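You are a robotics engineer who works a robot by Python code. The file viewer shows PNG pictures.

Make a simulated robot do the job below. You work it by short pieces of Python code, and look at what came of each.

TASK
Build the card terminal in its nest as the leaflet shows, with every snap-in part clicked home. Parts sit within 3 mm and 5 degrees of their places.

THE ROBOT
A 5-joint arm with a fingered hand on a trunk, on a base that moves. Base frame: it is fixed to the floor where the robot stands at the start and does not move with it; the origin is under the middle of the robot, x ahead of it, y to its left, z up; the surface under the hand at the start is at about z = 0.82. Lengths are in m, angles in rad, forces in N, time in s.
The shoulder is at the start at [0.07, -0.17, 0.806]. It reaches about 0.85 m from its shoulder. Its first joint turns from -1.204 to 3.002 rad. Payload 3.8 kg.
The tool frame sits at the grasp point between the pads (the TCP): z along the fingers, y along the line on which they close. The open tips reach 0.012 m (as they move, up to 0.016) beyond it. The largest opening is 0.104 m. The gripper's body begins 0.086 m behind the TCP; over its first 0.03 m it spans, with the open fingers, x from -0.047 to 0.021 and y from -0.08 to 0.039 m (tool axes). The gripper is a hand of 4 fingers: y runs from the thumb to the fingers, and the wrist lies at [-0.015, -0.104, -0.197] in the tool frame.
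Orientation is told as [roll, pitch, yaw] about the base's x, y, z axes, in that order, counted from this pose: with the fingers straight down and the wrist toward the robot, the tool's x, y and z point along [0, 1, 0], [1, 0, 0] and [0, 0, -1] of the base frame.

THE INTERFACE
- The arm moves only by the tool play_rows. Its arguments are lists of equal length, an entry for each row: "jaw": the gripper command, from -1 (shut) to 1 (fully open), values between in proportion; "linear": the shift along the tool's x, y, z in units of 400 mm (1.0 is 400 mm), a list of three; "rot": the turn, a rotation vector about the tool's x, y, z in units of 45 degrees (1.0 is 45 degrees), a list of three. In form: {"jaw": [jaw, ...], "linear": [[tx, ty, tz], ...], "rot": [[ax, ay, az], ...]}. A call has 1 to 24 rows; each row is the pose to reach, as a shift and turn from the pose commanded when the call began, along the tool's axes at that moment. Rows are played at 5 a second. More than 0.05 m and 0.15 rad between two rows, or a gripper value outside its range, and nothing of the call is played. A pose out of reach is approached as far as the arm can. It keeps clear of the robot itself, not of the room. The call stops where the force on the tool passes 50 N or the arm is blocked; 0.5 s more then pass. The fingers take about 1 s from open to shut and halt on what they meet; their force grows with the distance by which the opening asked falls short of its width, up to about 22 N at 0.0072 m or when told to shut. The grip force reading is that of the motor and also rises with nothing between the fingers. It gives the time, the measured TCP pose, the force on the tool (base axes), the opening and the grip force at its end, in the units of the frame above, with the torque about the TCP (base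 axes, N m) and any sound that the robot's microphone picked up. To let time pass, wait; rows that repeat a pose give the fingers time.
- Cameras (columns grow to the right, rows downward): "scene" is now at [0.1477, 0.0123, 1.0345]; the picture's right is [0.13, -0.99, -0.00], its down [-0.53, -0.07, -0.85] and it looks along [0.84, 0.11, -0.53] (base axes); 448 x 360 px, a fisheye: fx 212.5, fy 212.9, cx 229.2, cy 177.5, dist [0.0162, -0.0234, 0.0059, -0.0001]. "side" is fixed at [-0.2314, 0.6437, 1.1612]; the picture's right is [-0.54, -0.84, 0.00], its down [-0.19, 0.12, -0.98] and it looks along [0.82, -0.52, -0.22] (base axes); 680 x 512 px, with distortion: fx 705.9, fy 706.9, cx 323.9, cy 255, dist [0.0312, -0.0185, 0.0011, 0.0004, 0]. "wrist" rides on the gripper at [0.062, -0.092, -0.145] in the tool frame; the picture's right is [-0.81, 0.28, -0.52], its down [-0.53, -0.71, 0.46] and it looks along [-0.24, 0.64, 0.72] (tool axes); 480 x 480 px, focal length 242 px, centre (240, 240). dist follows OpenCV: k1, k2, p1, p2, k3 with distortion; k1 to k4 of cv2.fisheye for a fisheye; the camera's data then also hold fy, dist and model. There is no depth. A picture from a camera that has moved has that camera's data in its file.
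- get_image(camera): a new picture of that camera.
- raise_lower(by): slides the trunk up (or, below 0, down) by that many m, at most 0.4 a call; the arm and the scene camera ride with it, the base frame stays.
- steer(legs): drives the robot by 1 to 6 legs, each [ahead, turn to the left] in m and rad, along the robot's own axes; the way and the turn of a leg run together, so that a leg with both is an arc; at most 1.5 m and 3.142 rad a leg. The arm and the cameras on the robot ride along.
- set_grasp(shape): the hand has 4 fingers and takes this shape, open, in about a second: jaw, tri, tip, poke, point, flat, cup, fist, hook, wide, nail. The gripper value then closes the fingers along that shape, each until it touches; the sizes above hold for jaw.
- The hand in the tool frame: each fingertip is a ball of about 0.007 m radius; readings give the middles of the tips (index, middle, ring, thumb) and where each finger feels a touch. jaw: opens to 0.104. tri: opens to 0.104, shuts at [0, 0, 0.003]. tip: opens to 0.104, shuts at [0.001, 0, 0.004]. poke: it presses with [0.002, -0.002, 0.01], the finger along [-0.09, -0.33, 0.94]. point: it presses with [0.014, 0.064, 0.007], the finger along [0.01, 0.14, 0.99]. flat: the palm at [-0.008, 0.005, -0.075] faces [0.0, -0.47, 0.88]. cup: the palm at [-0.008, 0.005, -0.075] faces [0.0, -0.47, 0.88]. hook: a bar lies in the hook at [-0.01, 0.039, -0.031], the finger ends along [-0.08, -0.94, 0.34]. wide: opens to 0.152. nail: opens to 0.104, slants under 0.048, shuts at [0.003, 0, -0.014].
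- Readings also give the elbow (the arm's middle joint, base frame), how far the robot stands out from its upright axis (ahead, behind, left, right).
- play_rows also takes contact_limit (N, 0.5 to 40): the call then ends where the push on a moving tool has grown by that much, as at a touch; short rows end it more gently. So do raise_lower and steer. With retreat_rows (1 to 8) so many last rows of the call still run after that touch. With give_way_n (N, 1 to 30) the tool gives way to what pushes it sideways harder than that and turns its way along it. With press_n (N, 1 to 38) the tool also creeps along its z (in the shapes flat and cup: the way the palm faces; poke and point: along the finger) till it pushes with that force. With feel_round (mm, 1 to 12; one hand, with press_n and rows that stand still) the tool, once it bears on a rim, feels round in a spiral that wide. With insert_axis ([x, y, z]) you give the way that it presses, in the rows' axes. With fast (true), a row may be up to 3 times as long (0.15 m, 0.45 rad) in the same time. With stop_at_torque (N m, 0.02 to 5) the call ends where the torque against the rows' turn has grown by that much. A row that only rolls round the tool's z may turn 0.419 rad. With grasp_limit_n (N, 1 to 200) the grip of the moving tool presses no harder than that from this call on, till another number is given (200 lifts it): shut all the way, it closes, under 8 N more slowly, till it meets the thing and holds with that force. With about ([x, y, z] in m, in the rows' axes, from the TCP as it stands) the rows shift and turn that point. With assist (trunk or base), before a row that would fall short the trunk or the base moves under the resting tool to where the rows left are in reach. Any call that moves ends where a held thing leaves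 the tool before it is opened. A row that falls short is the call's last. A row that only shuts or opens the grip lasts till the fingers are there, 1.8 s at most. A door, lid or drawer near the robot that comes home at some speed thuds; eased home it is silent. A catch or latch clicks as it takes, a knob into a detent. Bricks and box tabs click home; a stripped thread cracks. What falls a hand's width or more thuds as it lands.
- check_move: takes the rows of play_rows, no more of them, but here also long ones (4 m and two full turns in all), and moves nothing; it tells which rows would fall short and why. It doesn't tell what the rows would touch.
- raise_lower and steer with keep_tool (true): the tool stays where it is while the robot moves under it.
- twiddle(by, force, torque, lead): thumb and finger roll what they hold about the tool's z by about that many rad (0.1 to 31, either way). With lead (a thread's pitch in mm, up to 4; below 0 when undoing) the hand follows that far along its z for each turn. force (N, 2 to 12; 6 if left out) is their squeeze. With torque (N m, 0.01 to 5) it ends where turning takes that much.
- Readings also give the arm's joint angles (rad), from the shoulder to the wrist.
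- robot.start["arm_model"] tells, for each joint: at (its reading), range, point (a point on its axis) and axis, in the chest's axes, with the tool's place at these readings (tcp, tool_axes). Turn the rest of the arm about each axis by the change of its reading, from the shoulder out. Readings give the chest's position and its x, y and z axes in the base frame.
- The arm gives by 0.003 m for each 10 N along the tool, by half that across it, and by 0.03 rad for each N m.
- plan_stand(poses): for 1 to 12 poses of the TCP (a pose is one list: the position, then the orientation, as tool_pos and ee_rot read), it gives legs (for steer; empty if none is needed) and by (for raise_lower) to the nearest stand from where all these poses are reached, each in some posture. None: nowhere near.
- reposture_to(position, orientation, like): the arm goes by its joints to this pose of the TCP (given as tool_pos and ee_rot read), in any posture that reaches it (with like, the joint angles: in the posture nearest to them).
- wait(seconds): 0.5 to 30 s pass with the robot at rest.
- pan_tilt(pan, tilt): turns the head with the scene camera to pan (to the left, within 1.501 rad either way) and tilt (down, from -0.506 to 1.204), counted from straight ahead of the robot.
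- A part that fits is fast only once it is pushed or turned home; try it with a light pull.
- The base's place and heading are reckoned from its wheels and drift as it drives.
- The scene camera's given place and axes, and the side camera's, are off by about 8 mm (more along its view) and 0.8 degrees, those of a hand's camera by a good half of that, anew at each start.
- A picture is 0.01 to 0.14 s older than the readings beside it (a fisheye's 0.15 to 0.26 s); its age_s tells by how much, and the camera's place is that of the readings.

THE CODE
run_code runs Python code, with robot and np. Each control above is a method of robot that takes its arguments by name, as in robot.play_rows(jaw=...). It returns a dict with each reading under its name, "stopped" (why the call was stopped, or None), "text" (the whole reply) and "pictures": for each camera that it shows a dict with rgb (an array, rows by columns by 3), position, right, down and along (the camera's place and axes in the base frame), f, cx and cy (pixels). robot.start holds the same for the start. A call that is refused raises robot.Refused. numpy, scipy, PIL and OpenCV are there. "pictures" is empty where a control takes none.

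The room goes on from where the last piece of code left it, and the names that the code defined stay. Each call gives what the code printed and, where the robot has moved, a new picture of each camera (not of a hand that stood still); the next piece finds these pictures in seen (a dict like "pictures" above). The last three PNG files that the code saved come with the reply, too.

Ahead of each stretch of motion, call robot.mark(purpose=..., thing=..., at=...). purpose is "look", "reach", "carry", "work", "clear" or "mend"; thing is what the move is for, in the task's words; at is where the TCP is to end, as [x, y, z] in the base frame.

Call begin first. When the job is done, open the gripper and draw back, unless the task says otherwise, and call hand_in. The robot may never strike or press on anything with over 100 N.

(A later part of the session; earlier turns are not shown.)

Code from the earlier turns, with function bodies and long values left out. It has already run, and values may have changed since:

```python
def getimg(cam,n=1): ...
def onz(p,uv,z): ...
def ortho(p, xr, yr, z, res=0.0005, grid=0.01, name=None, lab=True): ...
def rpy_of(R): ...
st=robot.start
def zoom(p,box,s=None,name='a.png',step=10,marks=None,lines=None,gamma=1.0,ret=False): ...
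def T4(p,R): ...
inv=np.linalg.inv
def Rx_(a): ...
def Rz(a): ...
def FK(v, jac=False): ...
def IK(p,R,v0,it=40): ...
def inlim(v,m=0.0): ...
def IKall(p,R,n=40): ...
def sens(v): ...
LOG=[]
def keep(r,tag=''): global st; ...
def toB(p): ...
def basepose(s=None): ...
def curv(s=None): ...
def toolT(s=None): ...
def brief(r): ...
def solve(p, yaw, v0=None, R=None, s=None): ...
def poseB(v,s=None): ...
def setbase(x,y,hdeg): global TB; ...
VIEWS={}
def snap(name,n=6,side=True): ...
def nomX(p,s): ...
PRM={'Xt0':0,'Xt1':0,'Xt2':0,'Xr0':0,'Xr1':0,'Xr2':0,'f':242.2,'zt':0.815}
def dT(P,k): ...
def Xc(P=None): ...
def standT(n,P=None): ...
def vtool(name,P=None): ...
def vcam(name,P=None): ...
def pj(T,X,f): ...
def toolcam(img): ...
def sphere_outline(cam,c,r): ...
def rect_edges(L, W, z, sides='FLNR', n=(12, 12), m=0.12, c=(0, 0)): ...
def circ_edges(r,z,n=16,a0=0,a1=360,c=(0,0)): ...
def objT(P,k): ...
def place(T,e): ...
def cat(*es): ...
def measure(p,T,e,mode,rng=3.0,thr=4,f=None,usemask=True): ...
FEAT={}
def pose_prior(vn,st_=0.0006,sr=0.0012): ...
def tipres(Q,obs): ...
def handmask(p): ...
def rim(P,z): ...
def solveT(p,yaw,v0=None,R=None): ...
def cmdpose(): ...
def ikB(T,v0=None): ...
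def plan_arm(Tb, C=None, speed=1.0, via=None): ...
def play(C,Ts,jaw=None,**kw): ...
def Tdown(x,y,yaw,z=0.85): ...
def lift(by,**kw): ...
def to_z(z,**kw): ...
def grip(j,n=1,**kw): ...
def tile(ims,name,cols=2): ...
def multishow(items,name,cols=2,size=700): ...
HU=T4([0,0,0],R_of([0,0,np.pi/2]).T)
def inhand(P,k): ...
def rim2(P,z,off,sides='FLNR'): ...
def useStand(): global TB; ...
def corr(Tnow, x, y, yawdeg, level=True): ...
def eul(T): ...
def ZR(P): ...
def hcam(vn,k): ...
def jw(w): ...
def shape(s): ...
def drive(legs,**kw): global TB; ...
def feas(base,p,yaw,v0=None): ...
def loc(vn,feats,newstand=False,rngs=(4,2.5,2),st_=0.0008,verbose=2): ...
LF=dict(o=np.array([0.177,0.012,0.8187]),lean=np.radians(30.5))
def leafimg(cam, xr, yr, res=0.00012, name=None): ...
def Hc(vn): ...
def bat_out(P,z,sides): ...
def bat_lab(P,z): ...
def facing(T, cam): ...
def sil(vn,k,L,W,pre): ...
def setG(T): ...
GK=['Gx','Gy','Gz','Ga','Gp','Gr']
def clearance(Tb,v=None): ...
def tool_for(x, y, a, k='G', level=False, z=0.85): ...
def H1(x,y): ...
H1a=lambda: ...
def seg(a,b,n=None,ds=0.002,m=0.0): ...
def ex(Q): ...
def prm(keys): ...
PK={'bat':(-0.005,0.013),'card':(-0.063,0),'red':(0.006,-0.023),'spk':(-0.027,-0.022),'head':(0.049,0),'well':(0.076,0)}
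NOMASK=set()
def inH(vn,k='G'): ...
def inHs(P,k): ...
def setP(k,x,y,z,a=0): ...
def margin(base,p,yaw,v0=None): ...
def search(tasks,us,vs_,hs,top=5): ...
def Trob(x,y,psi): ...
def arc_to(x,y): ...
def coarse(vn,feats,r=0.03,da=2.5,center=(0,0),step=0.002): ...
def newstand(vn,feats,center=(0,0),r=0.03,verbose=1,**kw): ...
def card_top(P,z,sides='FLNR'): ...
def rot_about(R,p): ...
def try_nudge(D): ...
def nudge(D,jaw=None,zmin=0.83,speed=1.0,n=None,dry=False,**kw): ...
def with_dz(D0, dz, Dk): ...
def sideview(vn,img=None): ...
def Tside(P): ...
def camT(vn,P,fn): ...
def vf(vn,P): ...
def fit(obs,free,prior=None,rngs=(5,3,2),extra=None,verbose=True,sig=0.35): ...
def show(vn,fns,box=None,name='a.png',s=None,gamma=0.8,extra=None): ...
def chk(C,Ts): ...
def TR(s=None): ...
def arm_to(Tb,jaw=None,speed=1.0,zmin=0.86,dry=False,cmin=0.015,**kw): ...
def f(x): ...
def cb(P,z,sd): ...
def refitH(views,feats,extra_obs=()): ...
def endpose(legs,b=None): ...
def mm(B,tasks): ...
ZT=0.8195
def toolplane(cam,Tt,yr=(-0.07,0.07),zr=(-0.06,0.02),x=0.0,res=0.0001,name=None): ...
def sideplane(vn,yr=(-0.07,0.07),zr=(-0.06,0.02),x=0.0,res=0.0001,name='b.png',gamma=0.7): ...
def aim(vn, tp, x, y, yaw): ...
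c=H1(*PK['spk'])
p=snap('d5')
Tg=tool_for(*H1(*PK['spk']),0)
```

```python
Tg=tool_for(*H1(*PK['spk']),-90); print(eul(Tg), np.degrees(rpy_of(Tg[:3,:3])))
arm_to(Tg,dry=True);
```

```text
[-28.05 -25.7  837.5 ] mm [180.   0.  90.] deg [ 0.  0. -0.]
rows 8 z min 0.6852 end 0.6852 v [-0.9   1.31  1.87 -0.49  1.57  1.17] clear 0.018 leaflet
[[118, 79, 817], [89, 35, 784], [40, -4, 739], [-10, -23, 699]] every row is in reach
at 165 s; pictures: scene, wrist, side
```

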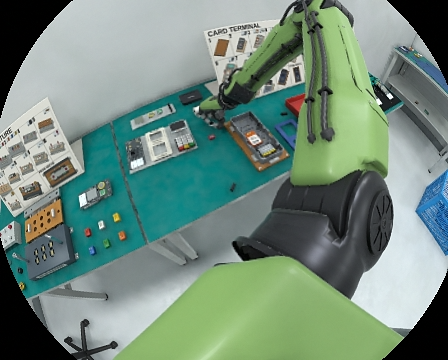

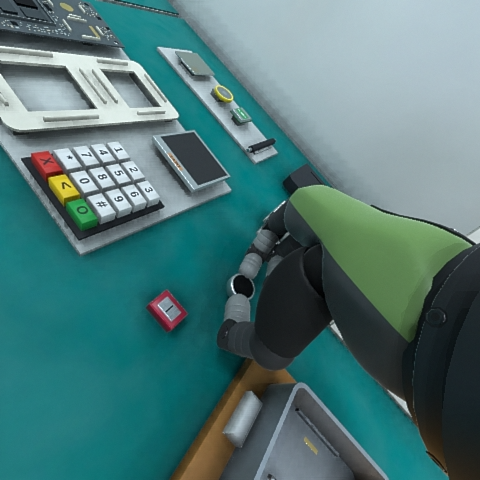

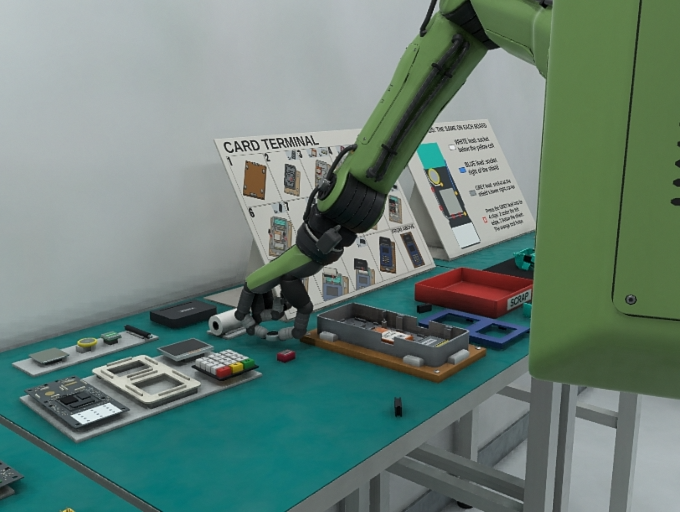

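```python
lift(0.19)
assert st['gripper_width']>0.011
arm_to(Tg,zmin=0.866,speed=0.8)
p=snap('d6'); sideview('d6')
loc('d6',['rim1i','nL','nNb','sNL','sNR','sFL','C1top','B1lab'],verbose=2)
fit([('d6','GSin')],['Gx','Gy'],{},rngs=(3,2,1.5))
multishow([('d6',['GSin'],(215,255,275,315)),('d6',['rim1i','C1top','B1lab','pS','pR'],(120,180,360,420))],'a.png'); sideplane('d6');
```

```text
t 167.4 stop None | tcp [ 125.6   95.7 1015.1] rpy [ 0.    0.17 20.18] | F [0.2, 0.4, 0.4] M [0.03, 0.01, 0.03] | w 0.0139 gf 6.1 | base [-469.4  315.9] 18.61 chest 1.36
   >> touch: [[0.003, 0.0099, -0.0123], -, -, [0.0032, -0.0111, -0.0147]]
rows 10 z min 0.8761 end 0.8761 v [-0.9   1.31  1.86 -0.49  1.57  1.36] clear 0.108 leaflet
t 168.8 stop stopped in row 5: the held thing left the tool; the commanded pose is now the measured one | tcp [104.8  55.8 988.3] rpy [-0.11 -1.43 15.76] | F [-0.6, 0.5, 0.1] M [-0.04, 0.03, -0.01] | w 0.0 gf 0.2 | base [-469.1  316.1] 18.62 chest 1.3614
   >> joints allow a turn about the tool's z of: [0.0, 0.0]
   >> heard: thud
   >> stopped in row 5: the held thing left the tool; the commanded pose is now the measured one
d6:rim1i 44/78 0.28 | d6:nL 21/30 0.21 | d6:nNb 0/20 0.00 | d6:sNL 0/10 0.00 | d6:sNR 0/10 0.00 | d6:sFL 8/10 0.38 | d6:C1top 0/56 0.00 | d6:B1lab 20/40 0.29
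d6.t0=-1.29(0.24)  d6.t1=-2.65(0.25)  d6.t2=-0.17(0.43)  d6.r0=-0.06(0.08)  d6.r1=0.05(0.08)  d6.r2=0.02(0.07)
d6:GSin 3/24 0.08
Gx=-0.55(0.75)  Gy=-3.54(1.27)
at 169 s; pictures: scene, wrist, side, a.png, b.png
```

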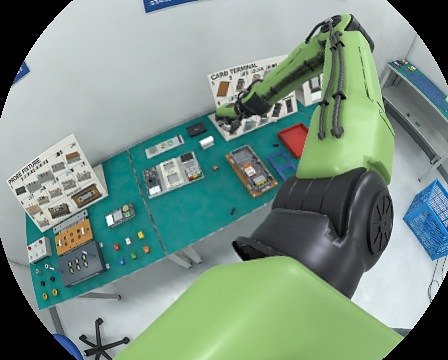

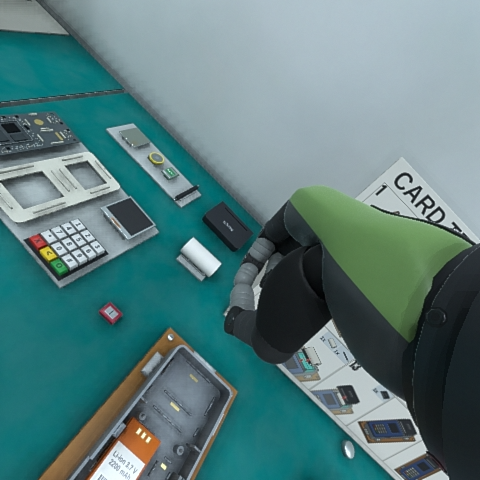

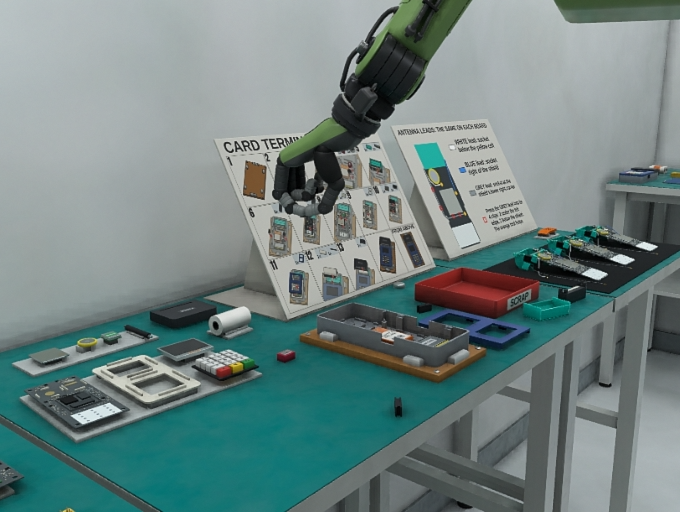

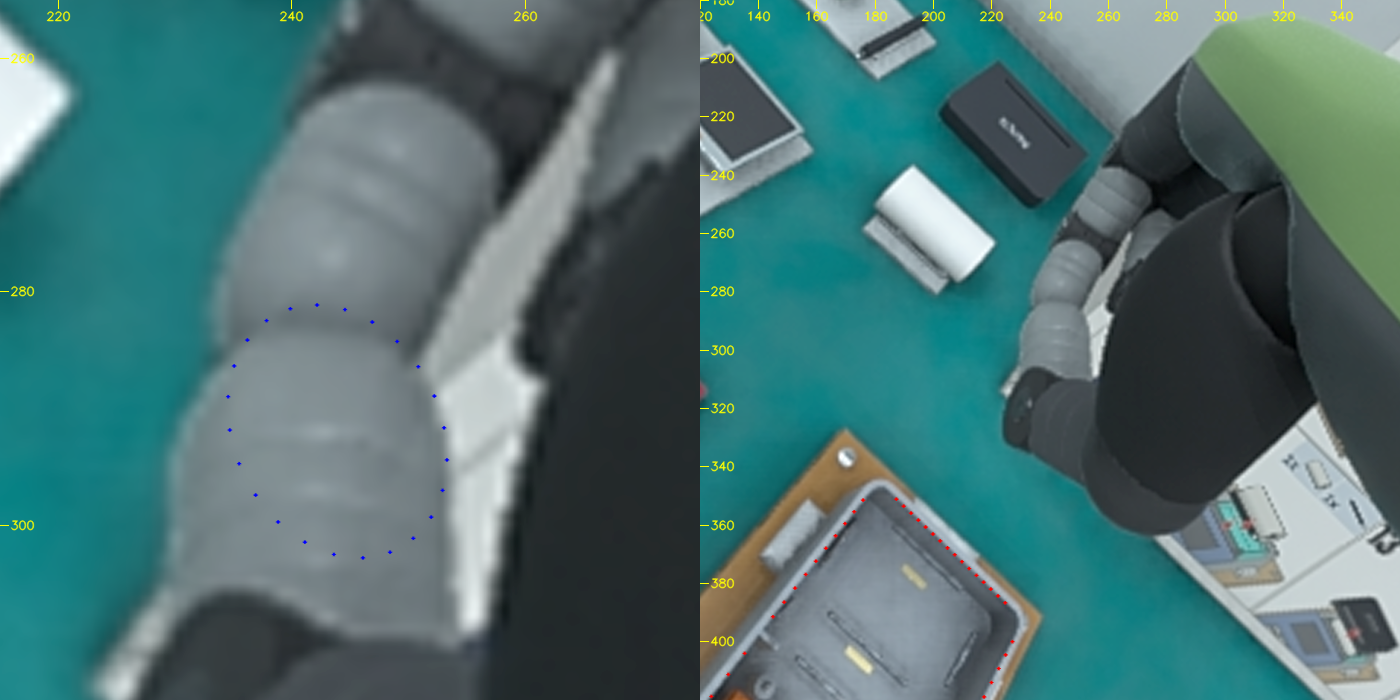

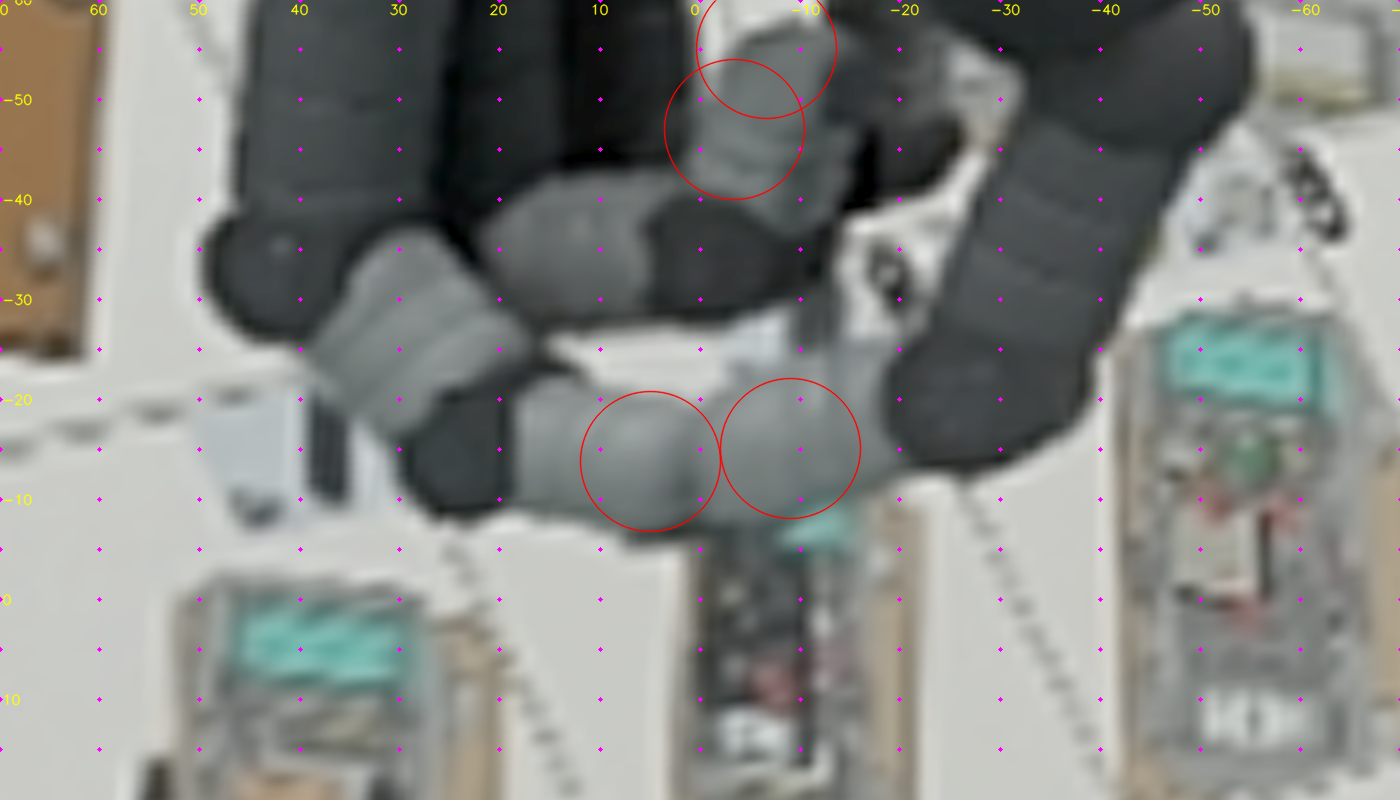

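```python
for i,(tag,r) in enumerate(LOG):
    if r['time']>55: print(i,tag,r['time'],r.get('shape'),'w',r['gripper_width'],'gf',r['grip_force'],'z',r['tool_pos'][2],[np.round(np.array(r['fingertips'][k])*1000,1).tolist() for k in (0,3)],(r['stopped'] or '')[:30])
p=snap('d7',10); sideview('d7')
zoom(p,(320,420,380,480),12,'a.png',10); zoom(p['side'],(380,265,430,305),20,'b.png',10)
```

```text
20 rows 56.3 tri w 0.0752 gf 6.5 z 0.966 [[8.5, 42.9, 4.4], [-0.3, -44.2, 3.8]] 
21 rows 57.1 tri w 0.0731 gf 0.0 z 0.9635 [[8.5, 42.5, 4.2], [0.0, -42.4, 3.2]] 
22 trunk 58.8 tri w 0.0731 gf 0.2 z 0.8633 [[8.5, 42.5, 4.2], [-0.1, -42.3, 2.9]] 
23 trunk 61.4 tri w 0.0725 gf 0.2 z 0.832 [[8.5, 42.5, 4.2], [-0.1, -42.3, 2.9]] the force on the tool changed 
24 trunk 62.2 tri w 0.0668 gf 0.0 z 0.832 [[8.6, 41.7, 3.9], [-0.2, -40.2, 3.3]] 
25 grip 63.8 tri w 0.0502 gf 12.2 z 0.8324 [[9.6, 30.7, 4.7], [0.6, -34.5, 3.2]] 
26 trunk 64.8 tri w 0.0498 gf 11.8 z 0.8626 [[9.6, 30.7, 4.7], [0.6, -34.5, 3.2]] 
27 rows 69.8 tri w 0.049 gf 11.8 z 1.0514 [[9.6, 30.7, 4.7], [0.6, -34.5, 3.2]] 
28 trunk 72.4 tri w 0.049 gf 11.7 z 0.8734 [[9.6, 30.7, 4.7], [0.6, -34.5, 3.2]] 
29 rows 73.0 tri w 0.049 gf 12.2 z 0.8741 [[9.6, 30.7, 4.7], [0.8, -35.2, 3.3]] 
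30 trunk 75.4 tri w 0.0493 gf 11.6 z 0.8466 [[9.6, 30.7, 4.7], [0.1, -34.6, 3.0]] the force on the tool changed 
31 grip 76.7 tri w 0.0606 gf 0.0 z 0.848 [[8.1, 37.1, 4.5], [-0.3, -38.7, 2.9]] 
32 trunk 77.6 tri w 0.0611 gf 0.1 z 0.8636 [[9.0, 39.8, 4.0], [-0.3, -38.7, 2.9]] 
33 grip 79.5 tri w 0.0063 gf 0.1 z 0.8638 [[8.0, 9.2, 4.2], [0.4, -10.1, 1.9]] 
34 trunk 81.1 tri w 0.0072 gf 0.0 z 0.856 [[8.8, 10.0, 4.2], [1.5, -9.7, 3.6]] the force on the tool changed 
35 trunk 92.7 tri w 0.0077 gf 0.0 z 1.0795 [[7.9, 9.4, 4.3], [-0.2, -11.2, 3.6]] 
36 rows 96.6 tri w 0.0493 gf 0.0 z 1.0116 [[9.7, 30.7, 4.4], [-1.1, -32.5, 3.3]] 
37 steer 104.2 tri w 0.0493 gf 0.1 z 1.0126 [[9.7, 30.7, 4.4], [-1.1, -32.5, 3.3]] 
38 rows 107.0 tri w 0.0473 gf 0.0 z 1.1908 [[9.7, 30.7, 4.4], [-0.1, -31.0, 2.8]] 
39 trunk 110.3 tri w 0.0473 gf 0.1 z 0.9363 [[9.7, 30.7, 4.4], [-0.1, -31.0, 2.8]] 
40 rows 111.2 tri w 0.0383 gf 0.0 z 0.9667 [[9.4, 26.5, 3.4], [0.5, -23.5, 1.8]] 
41 trunk 112.9 tri w 0.0388 gf 0.0 z 0.8607 [[8.5, 27.4, 5.0], [0.2, -27.2, 2.6]] 
42 trunk 115.0 tri w 0.039 gf 0.0 z 0.8411 [[8.5, 27.4, 5.0], [0.2, -27.2, 2.6]] the force on the tool changed 
43 rows 116.3 tri w 0.034 gf 0.1 z 0.8369 [[9.6, 25.0, 3.3], [0.2, -27.2, 2.6]] stopped in row 3: the force on
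44 rows 117.4 tri w 0.0355 gf 0.1 z 0.8327 [[9.1, 23.8, 4.4], [-0.1, -24.6, 1.6]] 
45 grip 118.5 tri w 0.0287 gf 6.7 z 0.8332 [[9.1, 20.7, 3.5], [0.2, -23.8, 3.4]] 
46 trunk 119.7 tri w 0.0282 gf 6.7 z 0.8801 [[9.1, 20.7, 3.5], [0.2, -23.8, 3.4]] 
47 trunk 122.4 tri w 0.0282 gf 7.1 z 1.0711 [[9.1, 20.7, 3.5], [0.2, -23.8, 3.4]] 
48 rows 124.7 tri w 0.0282 gf 6.5 z 0.9137 [[9.1, 20.7, 3.5], [0.2, -23.8, 3.4]] 
49 rows 126.9 tri w 0.0113 gf 0.0 z 0.8908 [[9.2, 12.7, 4.2], [0.2, -14.8, 3.2]] stopped in row 9: the held thi
50 grip 128.1 tri w 0.0465 gf 0.0 z 0.8913 [[8.5, 30.7, 4.6], [-0.2, -31.7, 2.8]] 
51 rows 129.7 tri w 0.0467 gf 0.1 z 0.868 [[8.5, 30.7, 4.6], [-0.2, -31.7, 2.8]] 
52 trunk 130.8 tri w 0.0467 gf 0.1 z 0.8597 [[9.0, 30.1, 3.4], [-0.2, -31.7, 2.8]] 
53 grip 132.2 tri w 0.0309 gf 8.7 z 0.8592 [[9.0, 22.1, 3.1], [0.6, -23.2, 2.5]] 
54 trunk 133.2 tri w 0.0297 gf 9.3 z 0.8726 [[8.3, 22.4, 3.8], [0.6, -23.2, 2.5]] 
55 rows 135.1 tri w 0.0297 gf 9.0 z 0.9032 [[8.3, 22.4, 3.8], [0.6, -23.2, 2.5]] 
56 rows 135.8 tri w 0.0297 gf 8.9 z 0.9026 [[8.3, 22.4, 3.8], [0.6, -23.2, 2.5]] 
57 trunk 138.6 tri w 0.0297 gf 9.1 z 0.8639 [[8.3, 22.4, 3.8], [0.6, -23.2, 2.5]] 
58 trunk 140.2 tri w 0.0309 gf 8.8 z 0.8531 [[8.7, 21.5, 2.8], [0.6, -23.2, 2.5]] the force on the tool changed 
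59 rows 140.7 tri w 0.0312 gf 9.6 z 0.8521 [[8.7, 21.5, 2.8], [-1.5, -23.4, 2.3]] 
60 grip 142.0 tri w 0.0358 gf 0.1 z 0.8522 [[9.2, 24.2, 3.6], [-1.5, -23.4, 2.3]] 
61 trunk 143.1 tri w 0.038 gf 0.0 z 0.8636 [[9.5, 23.9, 3.7], [0.8, -28.1, 3.3]] 
62 grip 145.0 tri w 0.0002 gf 9.2 z 0.8633 [[7.8, 3.3, 5.4], [-0.3, -7.1, 2.9]] 
63 trunk 146.6 tri w 0.0002 gf 9.5 z 0.8546 [[7.9, 1.3, 2.8], [0.6, -4.8, 3.1]] the force on the tool changed 
64 rows 147.3 tri w 0.0002 gf 9.2 z 0.8523 [[7.3, 1.1, 4.1], [0.6, -4.8, 3.1]] 
65 trunk 148.5 tri w 0.0002 gf 8.8 z 0.8523 [[8.2, 2.7, 2.9], [0.2, -4.2, 1.8]] the force on the tool changed 
66 trunk 149.9 tri w 0.0002 gf 9.0 z 0.9107 [[7.8, 2.2, 4.6], [0.2, -4.2, 1.8]] 
67 steer 154.4 tri w 0.0002 gf 8.9 z 0.9099 [[7.8, 2.2, 4.6], [0.2, -4.2, 1.8]] 
68 shape 155.3 nail w 0.0938 gf 0.2 z 0.9104 [[1.6, 54.1, 4.1], [-0.8, -54.8, 3.1]] 
69 rows 158.5 nail w 0.0338 gf 5.3 z 0.9244 [[2.0, 22.3, -14.4], [1.4, -24.4, -16.3]] 
70 rows 159.3 nail w 0.0318 gf 0.0 z 0.9275 [[2.2, 24.4, -13.0], [0.7, -24.5, -15.2]] 
71 trunk 161.0 nail w 0.0319 gf 0.1 z 0.8276 [[2.2, 24.4, -13.0], [0.7, -24.5, -15.2]] 
72 trunk 162.7 nail w 0.0319 gf 0.1 z 0.815 [[1.4, 22.7, -14.3], [0.7, -24.5, -15.2]] the force on the tool changed 
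73 grip 163.8 nail w 0.0167 gf 6.0 z 0.8147 [[2.9, 14.3, -13.5], [1.5, -18.1, -14.5]] 
74 trunk 164.7 nail w 0.0139 gf 6.1 z 0.8245 [[2.9, 13.7, -13.2], [3.3, -15.9, -14.8]] 
75 trunk 167.4 nail w 0.0139 gf 6.1 z 1.0147 [[2.9, 13.7, -13.2], [3.3, -15.9, -14.8]] 
76 rows 168.8 nail w 0.0 gf 0.2 z 0.9879 [[3.0, 5.0, -13.9], [3.0, -9.0, -15.1]] stopped in row 5: the held thi
at 169 s; pictures: a.png, b.png
```

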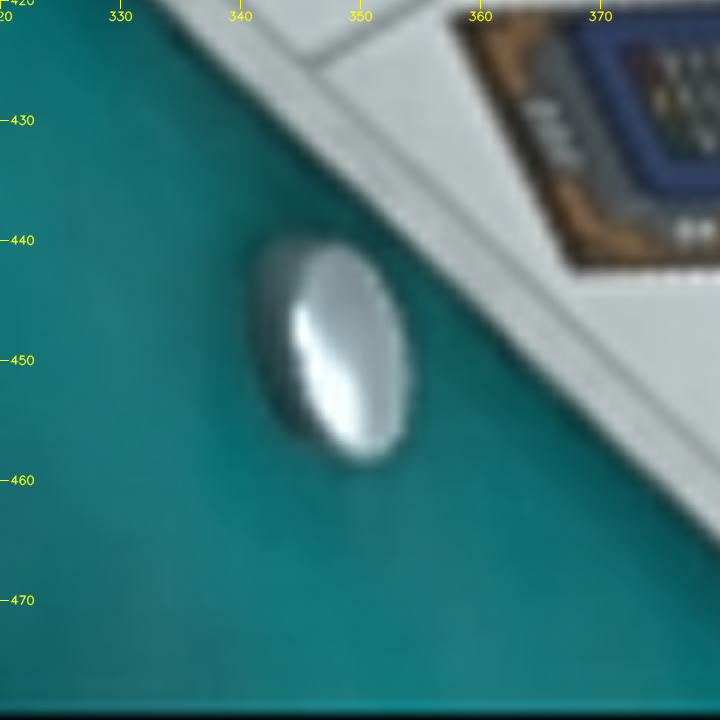

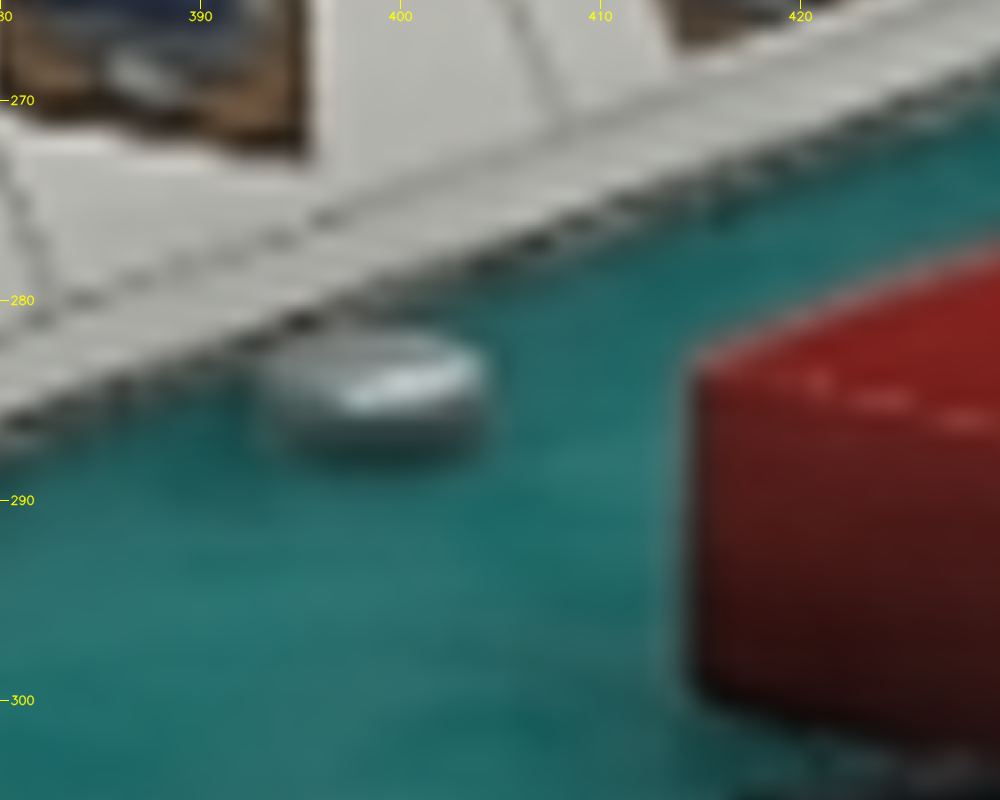

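```python
loc('d7',['rim1i','nL','nFl','nFr','sFL','sFR','B1lab','leafB'],verbose=2)
c=vcam('d7'); print(onz(c,np.array([[349.6,449.3]]),ZT+0.007))
ortho(c,(0.02,0.22),(-0.33,-0.05),ZT+0.004,0.0002,0.02,'a.png')
sc=getimg('scene',4); zoom(sc,(190,90,330,200),10,'b.png',20)
zoom(VIEWS['d7']['side'],(330,240,600,360),6,'c.png',20)
print(LF)
```

```text
d7:rim1i 44/78 0.25 | d7:nL 21/30 0.23 | d7:nFl 8/8 0.11 | d7:nFr 8/8 0.13 | d7:sFL 9/10 0.43 | d7:sFR 9/10 1.04 | d7:B1lab 20/40 0.35 | d7:leafB 31/50 0.20
d7.t0=-1.12(0.23)  d7.t1=-2.91(0.18)  d7.t2=-0.55(0.37)  d7.r0=0.01(0.07)  d7.r1=0.08(0.08)  d7.r2=-0.06(0.05)
[[ 0.1607 -0.2583  0.8265]]
{'o': array([0.177 , 0.012 , 0.8187]), 'lean': np.float64(0.5323254218582705)}
at 169 s; pictures: a.png, b.png, c.png
```

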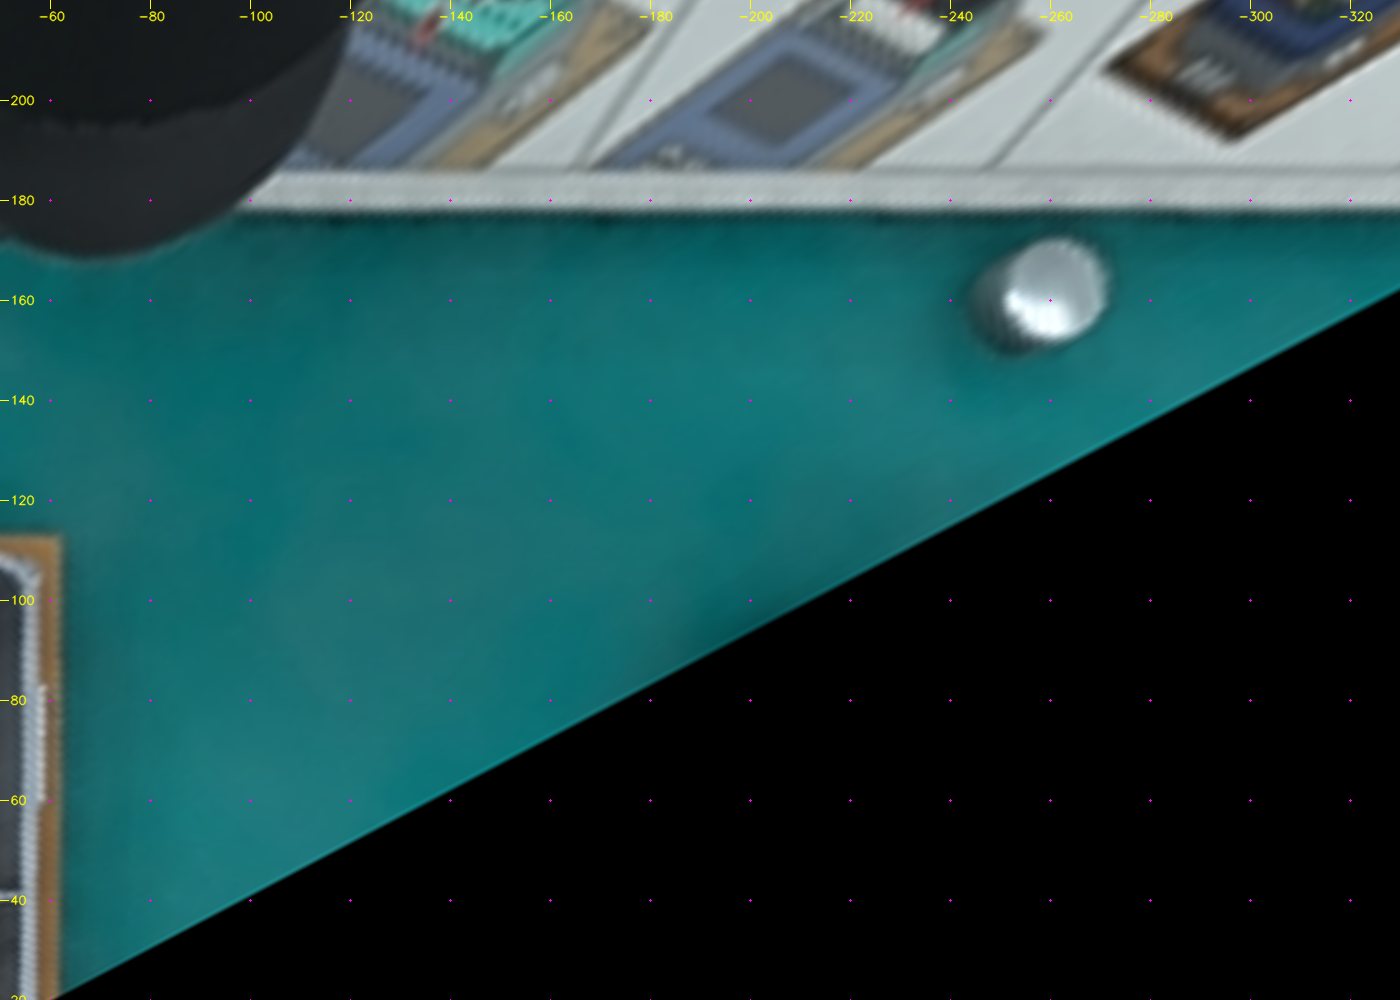

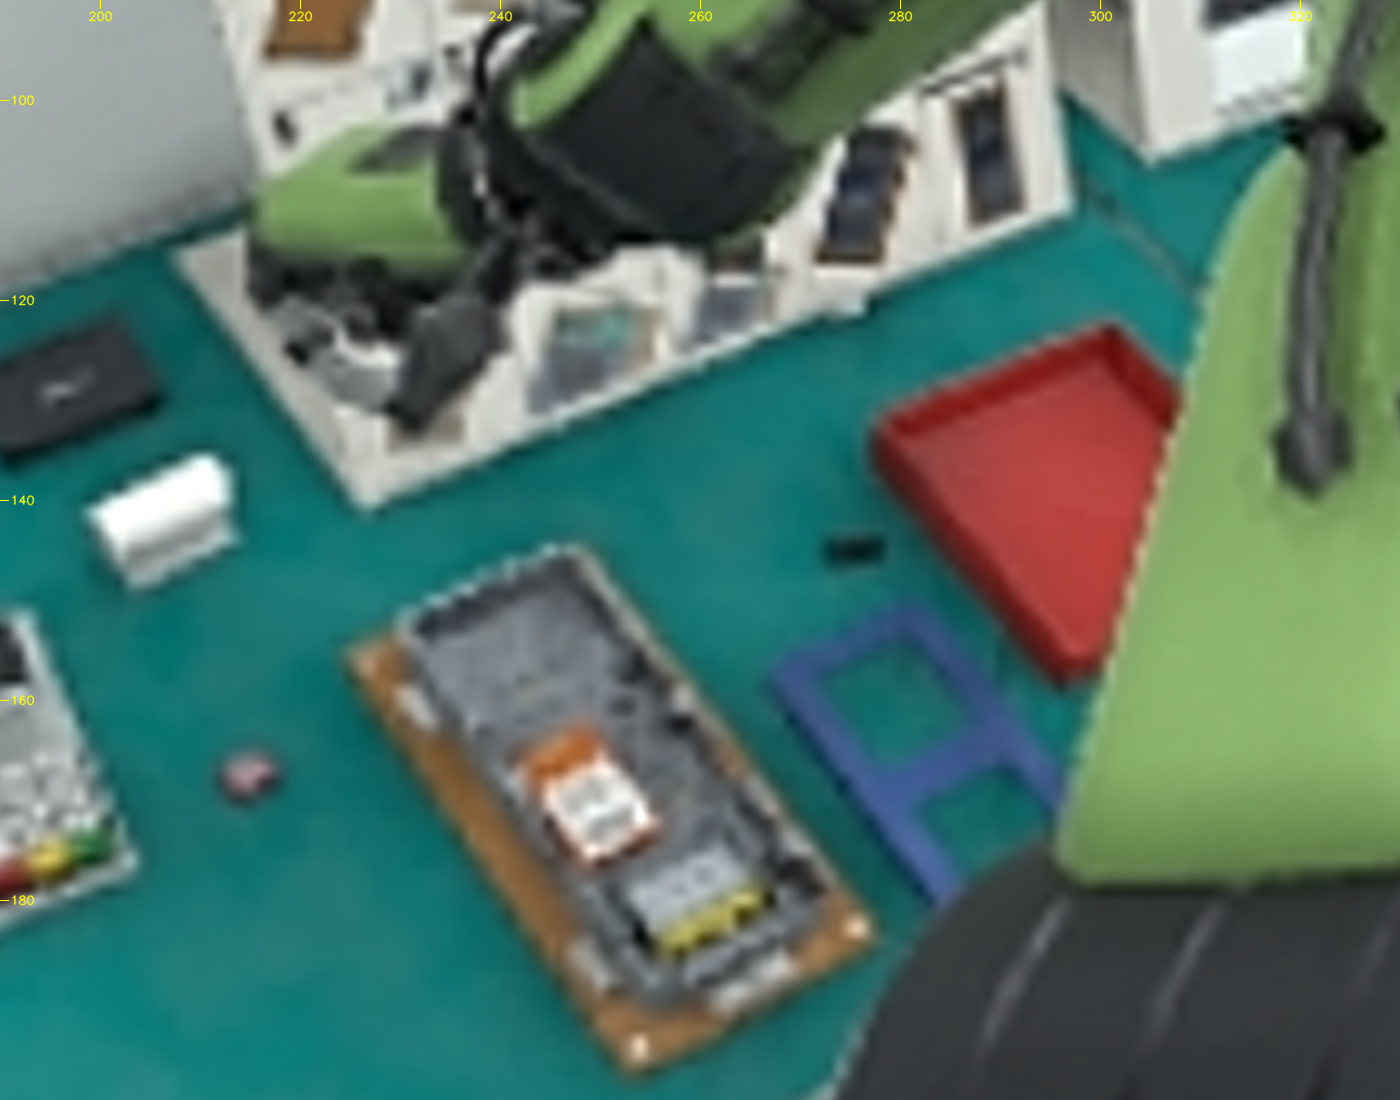

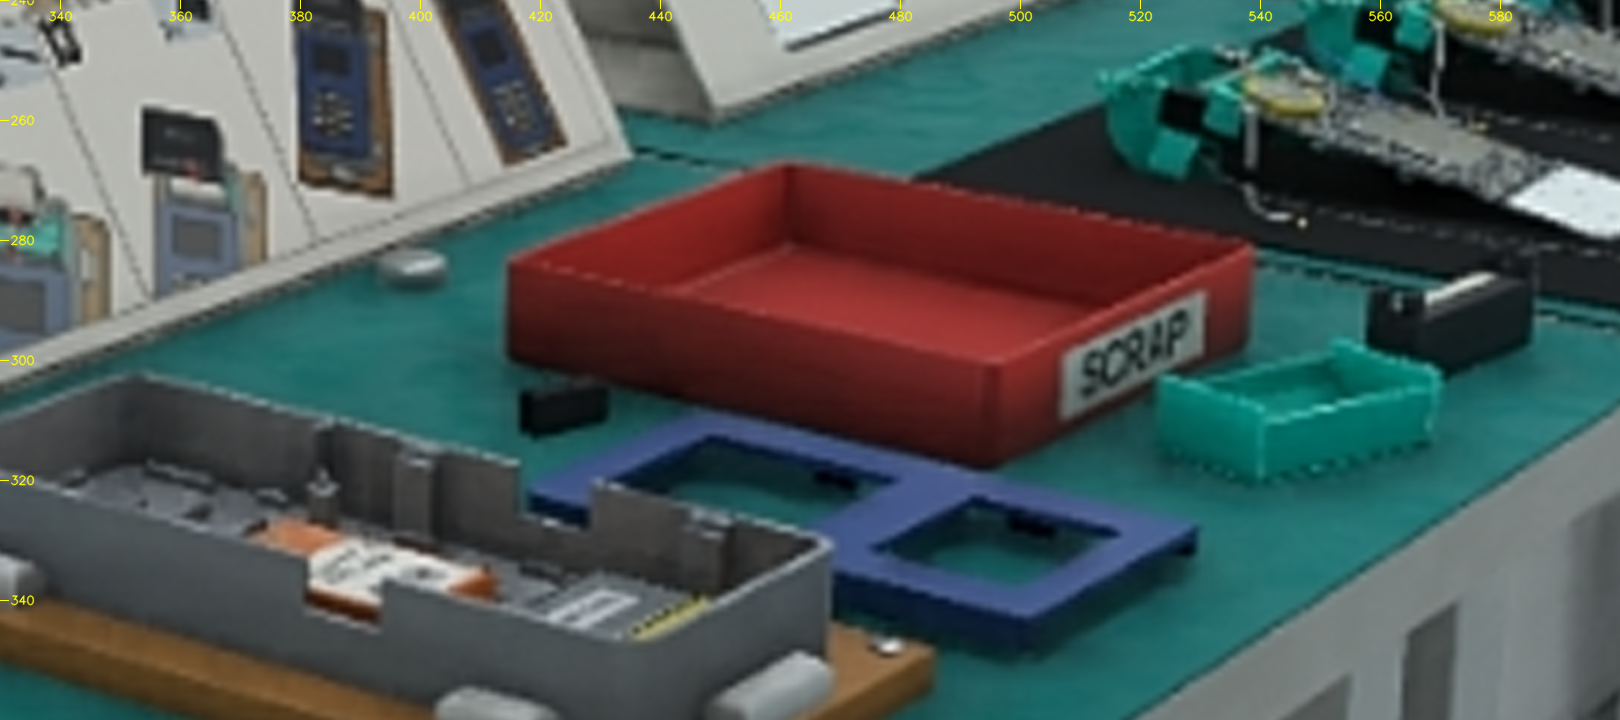

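```python
setP('R',0.0793,0.1203,ZT+0.009,88); PRM.update({'RL':0.020,'RW':0.014,'RH':0.009,'Rl':0.013,'Rw':0.008,'Rh':0.0005})
def Rtop(s): return lambda P: place(objT(P,'R'),rect_edges(P['RL'],P['RW'],0,s,(8,6),0.15))
def Rbot(s): return lambda P: place(objT(P,'R'),rect_edges(P['RL'],P['RW'],-P['RH'],s,(8,6),0.15))
for s in 'FLNR':
    FEAT['Rt'+s]=(Rtop(s),(0.7,-0.5,-0.3),15); FEAT['Rb'+s]=(Rbot(s),(0.5,-0.6,-0.5),10)
FEAT['Rlab']=(lambda P: place(objT(P,'R'),rect_edges(P['Rl'],P['Rw'],P['Rh'],'FLNR',(6,4),0.2)),(0,0.5,0.5),20)
def boxof(vn,fns,m=8):
    A=np.vstack([pj(camT(vn,PRM,fn),FEAT[fn][0](PRM)[0],vf(vn,PRM)) for fn in fns]); c=(A.min(0)+A.max(0))/2; h=(A.max(0)-A.min(0)).max()/2+m
    return tuple(int(round(v)) for v in np.r_[c-h,c+h])
def ms(views,fns,name='a.png',cols=3,size=560,m=8): multishow([(v,fns,boxof(v,fns,m)) for v in views],name,cols,size)
for v in ['d4','d5']: loc(v,['rim1i','nL','pW'],verbose=0)
ms(['c21','d2','d3','d4','d7','d7s'],['RtF','RtL','RtN','RtR','RbL','RbF','RbN','Rlab'])
```

```text
at 169 s; pictures: a.png
```

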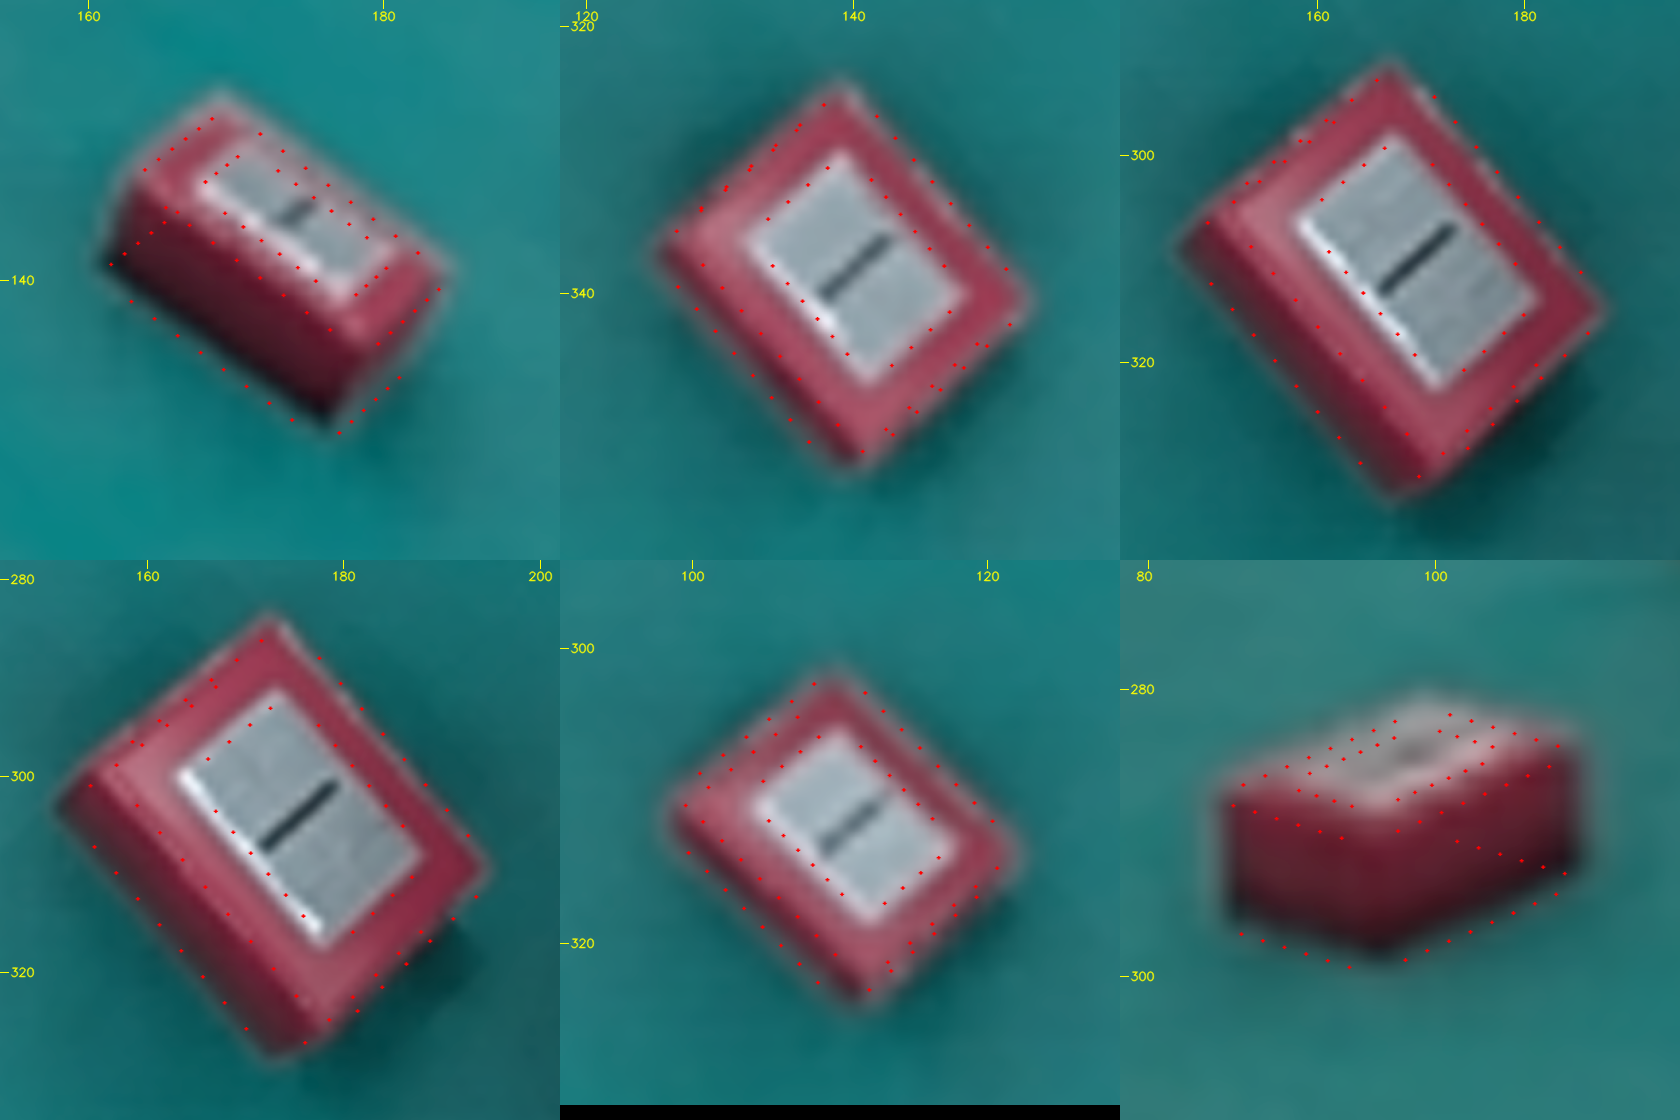

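```python
RF=['RtF','RtL','RtN','RtR','RbL','Rlab']
fit([(v,f) for v in ['d2','d3','d7'] for f in ['RtF','RtN','RtR','RbL','Rlab']]+[('c21','Rlab'),('c21','RbL'),('d7s','RbL'),('d7s','RbF')],['Rx','Ry','Rz','Ra','Rl','Rw','Rh','RL','RW','RH'],{'Rh':(0.0005,0.0005),'RL':(0.02,0.001),'RW':(0.014,0.001)},rngs=(2,1.5))
# stand correction from the last view
loc('d7',['rim1i','nL','nFl','nFr','sFL','sFR','B1lab','leafB'],True,verbose=2)
b=basepose(); B=(b[0],b[1],np.degrees(b[2])); print(B)
ra=np.degrees(PRM['Ra'])
for p_,y in [((PRM['Rx'],PRM['Ry'],0.83),ra),((0.006,-0.024,0.83),0)]:
    m,v=margin(B,p_,y); print(round(m,2),v.round(3),sens(v))
arm_to(Tdown(PRM['Rx'],PRM['Ry'],ra),dry=True);
```

```text
d2:RtF 6/6 0.15 | d2:RtN 6/6 0.17 | d2:RtR 8/8 0.16 | d2:RbL 8/8 0.38 | d2:Rlab 20/20 0.10 | d3:RtF 6/6 0.09 | d3:RtN 6/6 0.25 | d3:RtR 8/8 0.14 | d3:RbL 8/8 0.25 | d3:Rlab 20/20 0.09 | d7:RtF 6/6 0.30 | d7:RtN 6/6 0.85 | d7:RtR 8/8 0.33 | d7:RbL 8/8 0.29 | d7:Rlab 20/20 0.32 | c21:Rlab 15/20 0.45 | c21:RbL 8/8 0.11 | d7s:RbL 8/8 0.21 | d7s:RbF 6/6 0.12
Rx=79.14(0.11)  Ry=120.44(0.07)  Rz=827.79(0.53)  Ra=89.06(0.67)  Rl=13.39(0.20)  Rw=8.38(0.15)  Rh=0.03(0.02)  RL=20.60(0.18)  RW=14.24(0.25)  RH=7.40(0.57)
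d7:rim1i 44/78 0.23 | d7:nL 21/30 0.24 | d7:nFl 8/8 0.15 | d7:nFr 8/8 0.13 | d7:sFL 8/10 0.49 | d7:sFR 9/10 1.07 | d7:B1lab 20/40 0.34 | d7:leafB 31/50 0.16
d7.t0=-0.00(0.80)  d7.t1=-0.00(0.80)  d7.t2=-0.46(0.38)  d7.r0=0.04(0.08)  d7.r1=0.02(0.08)  d7.r2=-0.00(0.09)  S4x=-1.42(0.84)  S4y=-0.09(0.85)  S4h=-0.03(0.11)
(np.float64(-0.469973446405454), np.float64(0.31391234491787384), np.float64(18.529296719675944))
0.37 [-0.807  2.194  1.605  0.739  1.204  1.109] dq/dxy 4.0 dq/dyaw 0.9 dh/dx -1.88 dh/dy -0.30 dh/dyaw -0.11
0.26 [-0.94   1.518  1.872 -0.494  1.778  1.286] dq/dxy 5.8 dq/dyaw 1.2 dh/dx -0.77 dh/dy -0.25 dh/dyaw 0.04
rows 12 z min 0.9934 end 1.0833 v [-0.81  2.19  1.6   0.74  1.2   1.36] clear 0.115 leaflet
[[102, 55, 994], [101, 70, 1003], [99, 86, 1018], [94, 100, 1037], [88, 111, 1058], [81, 118, 1077]] every row is in reach
at 169 s; pictures: scene, wrist, side
```

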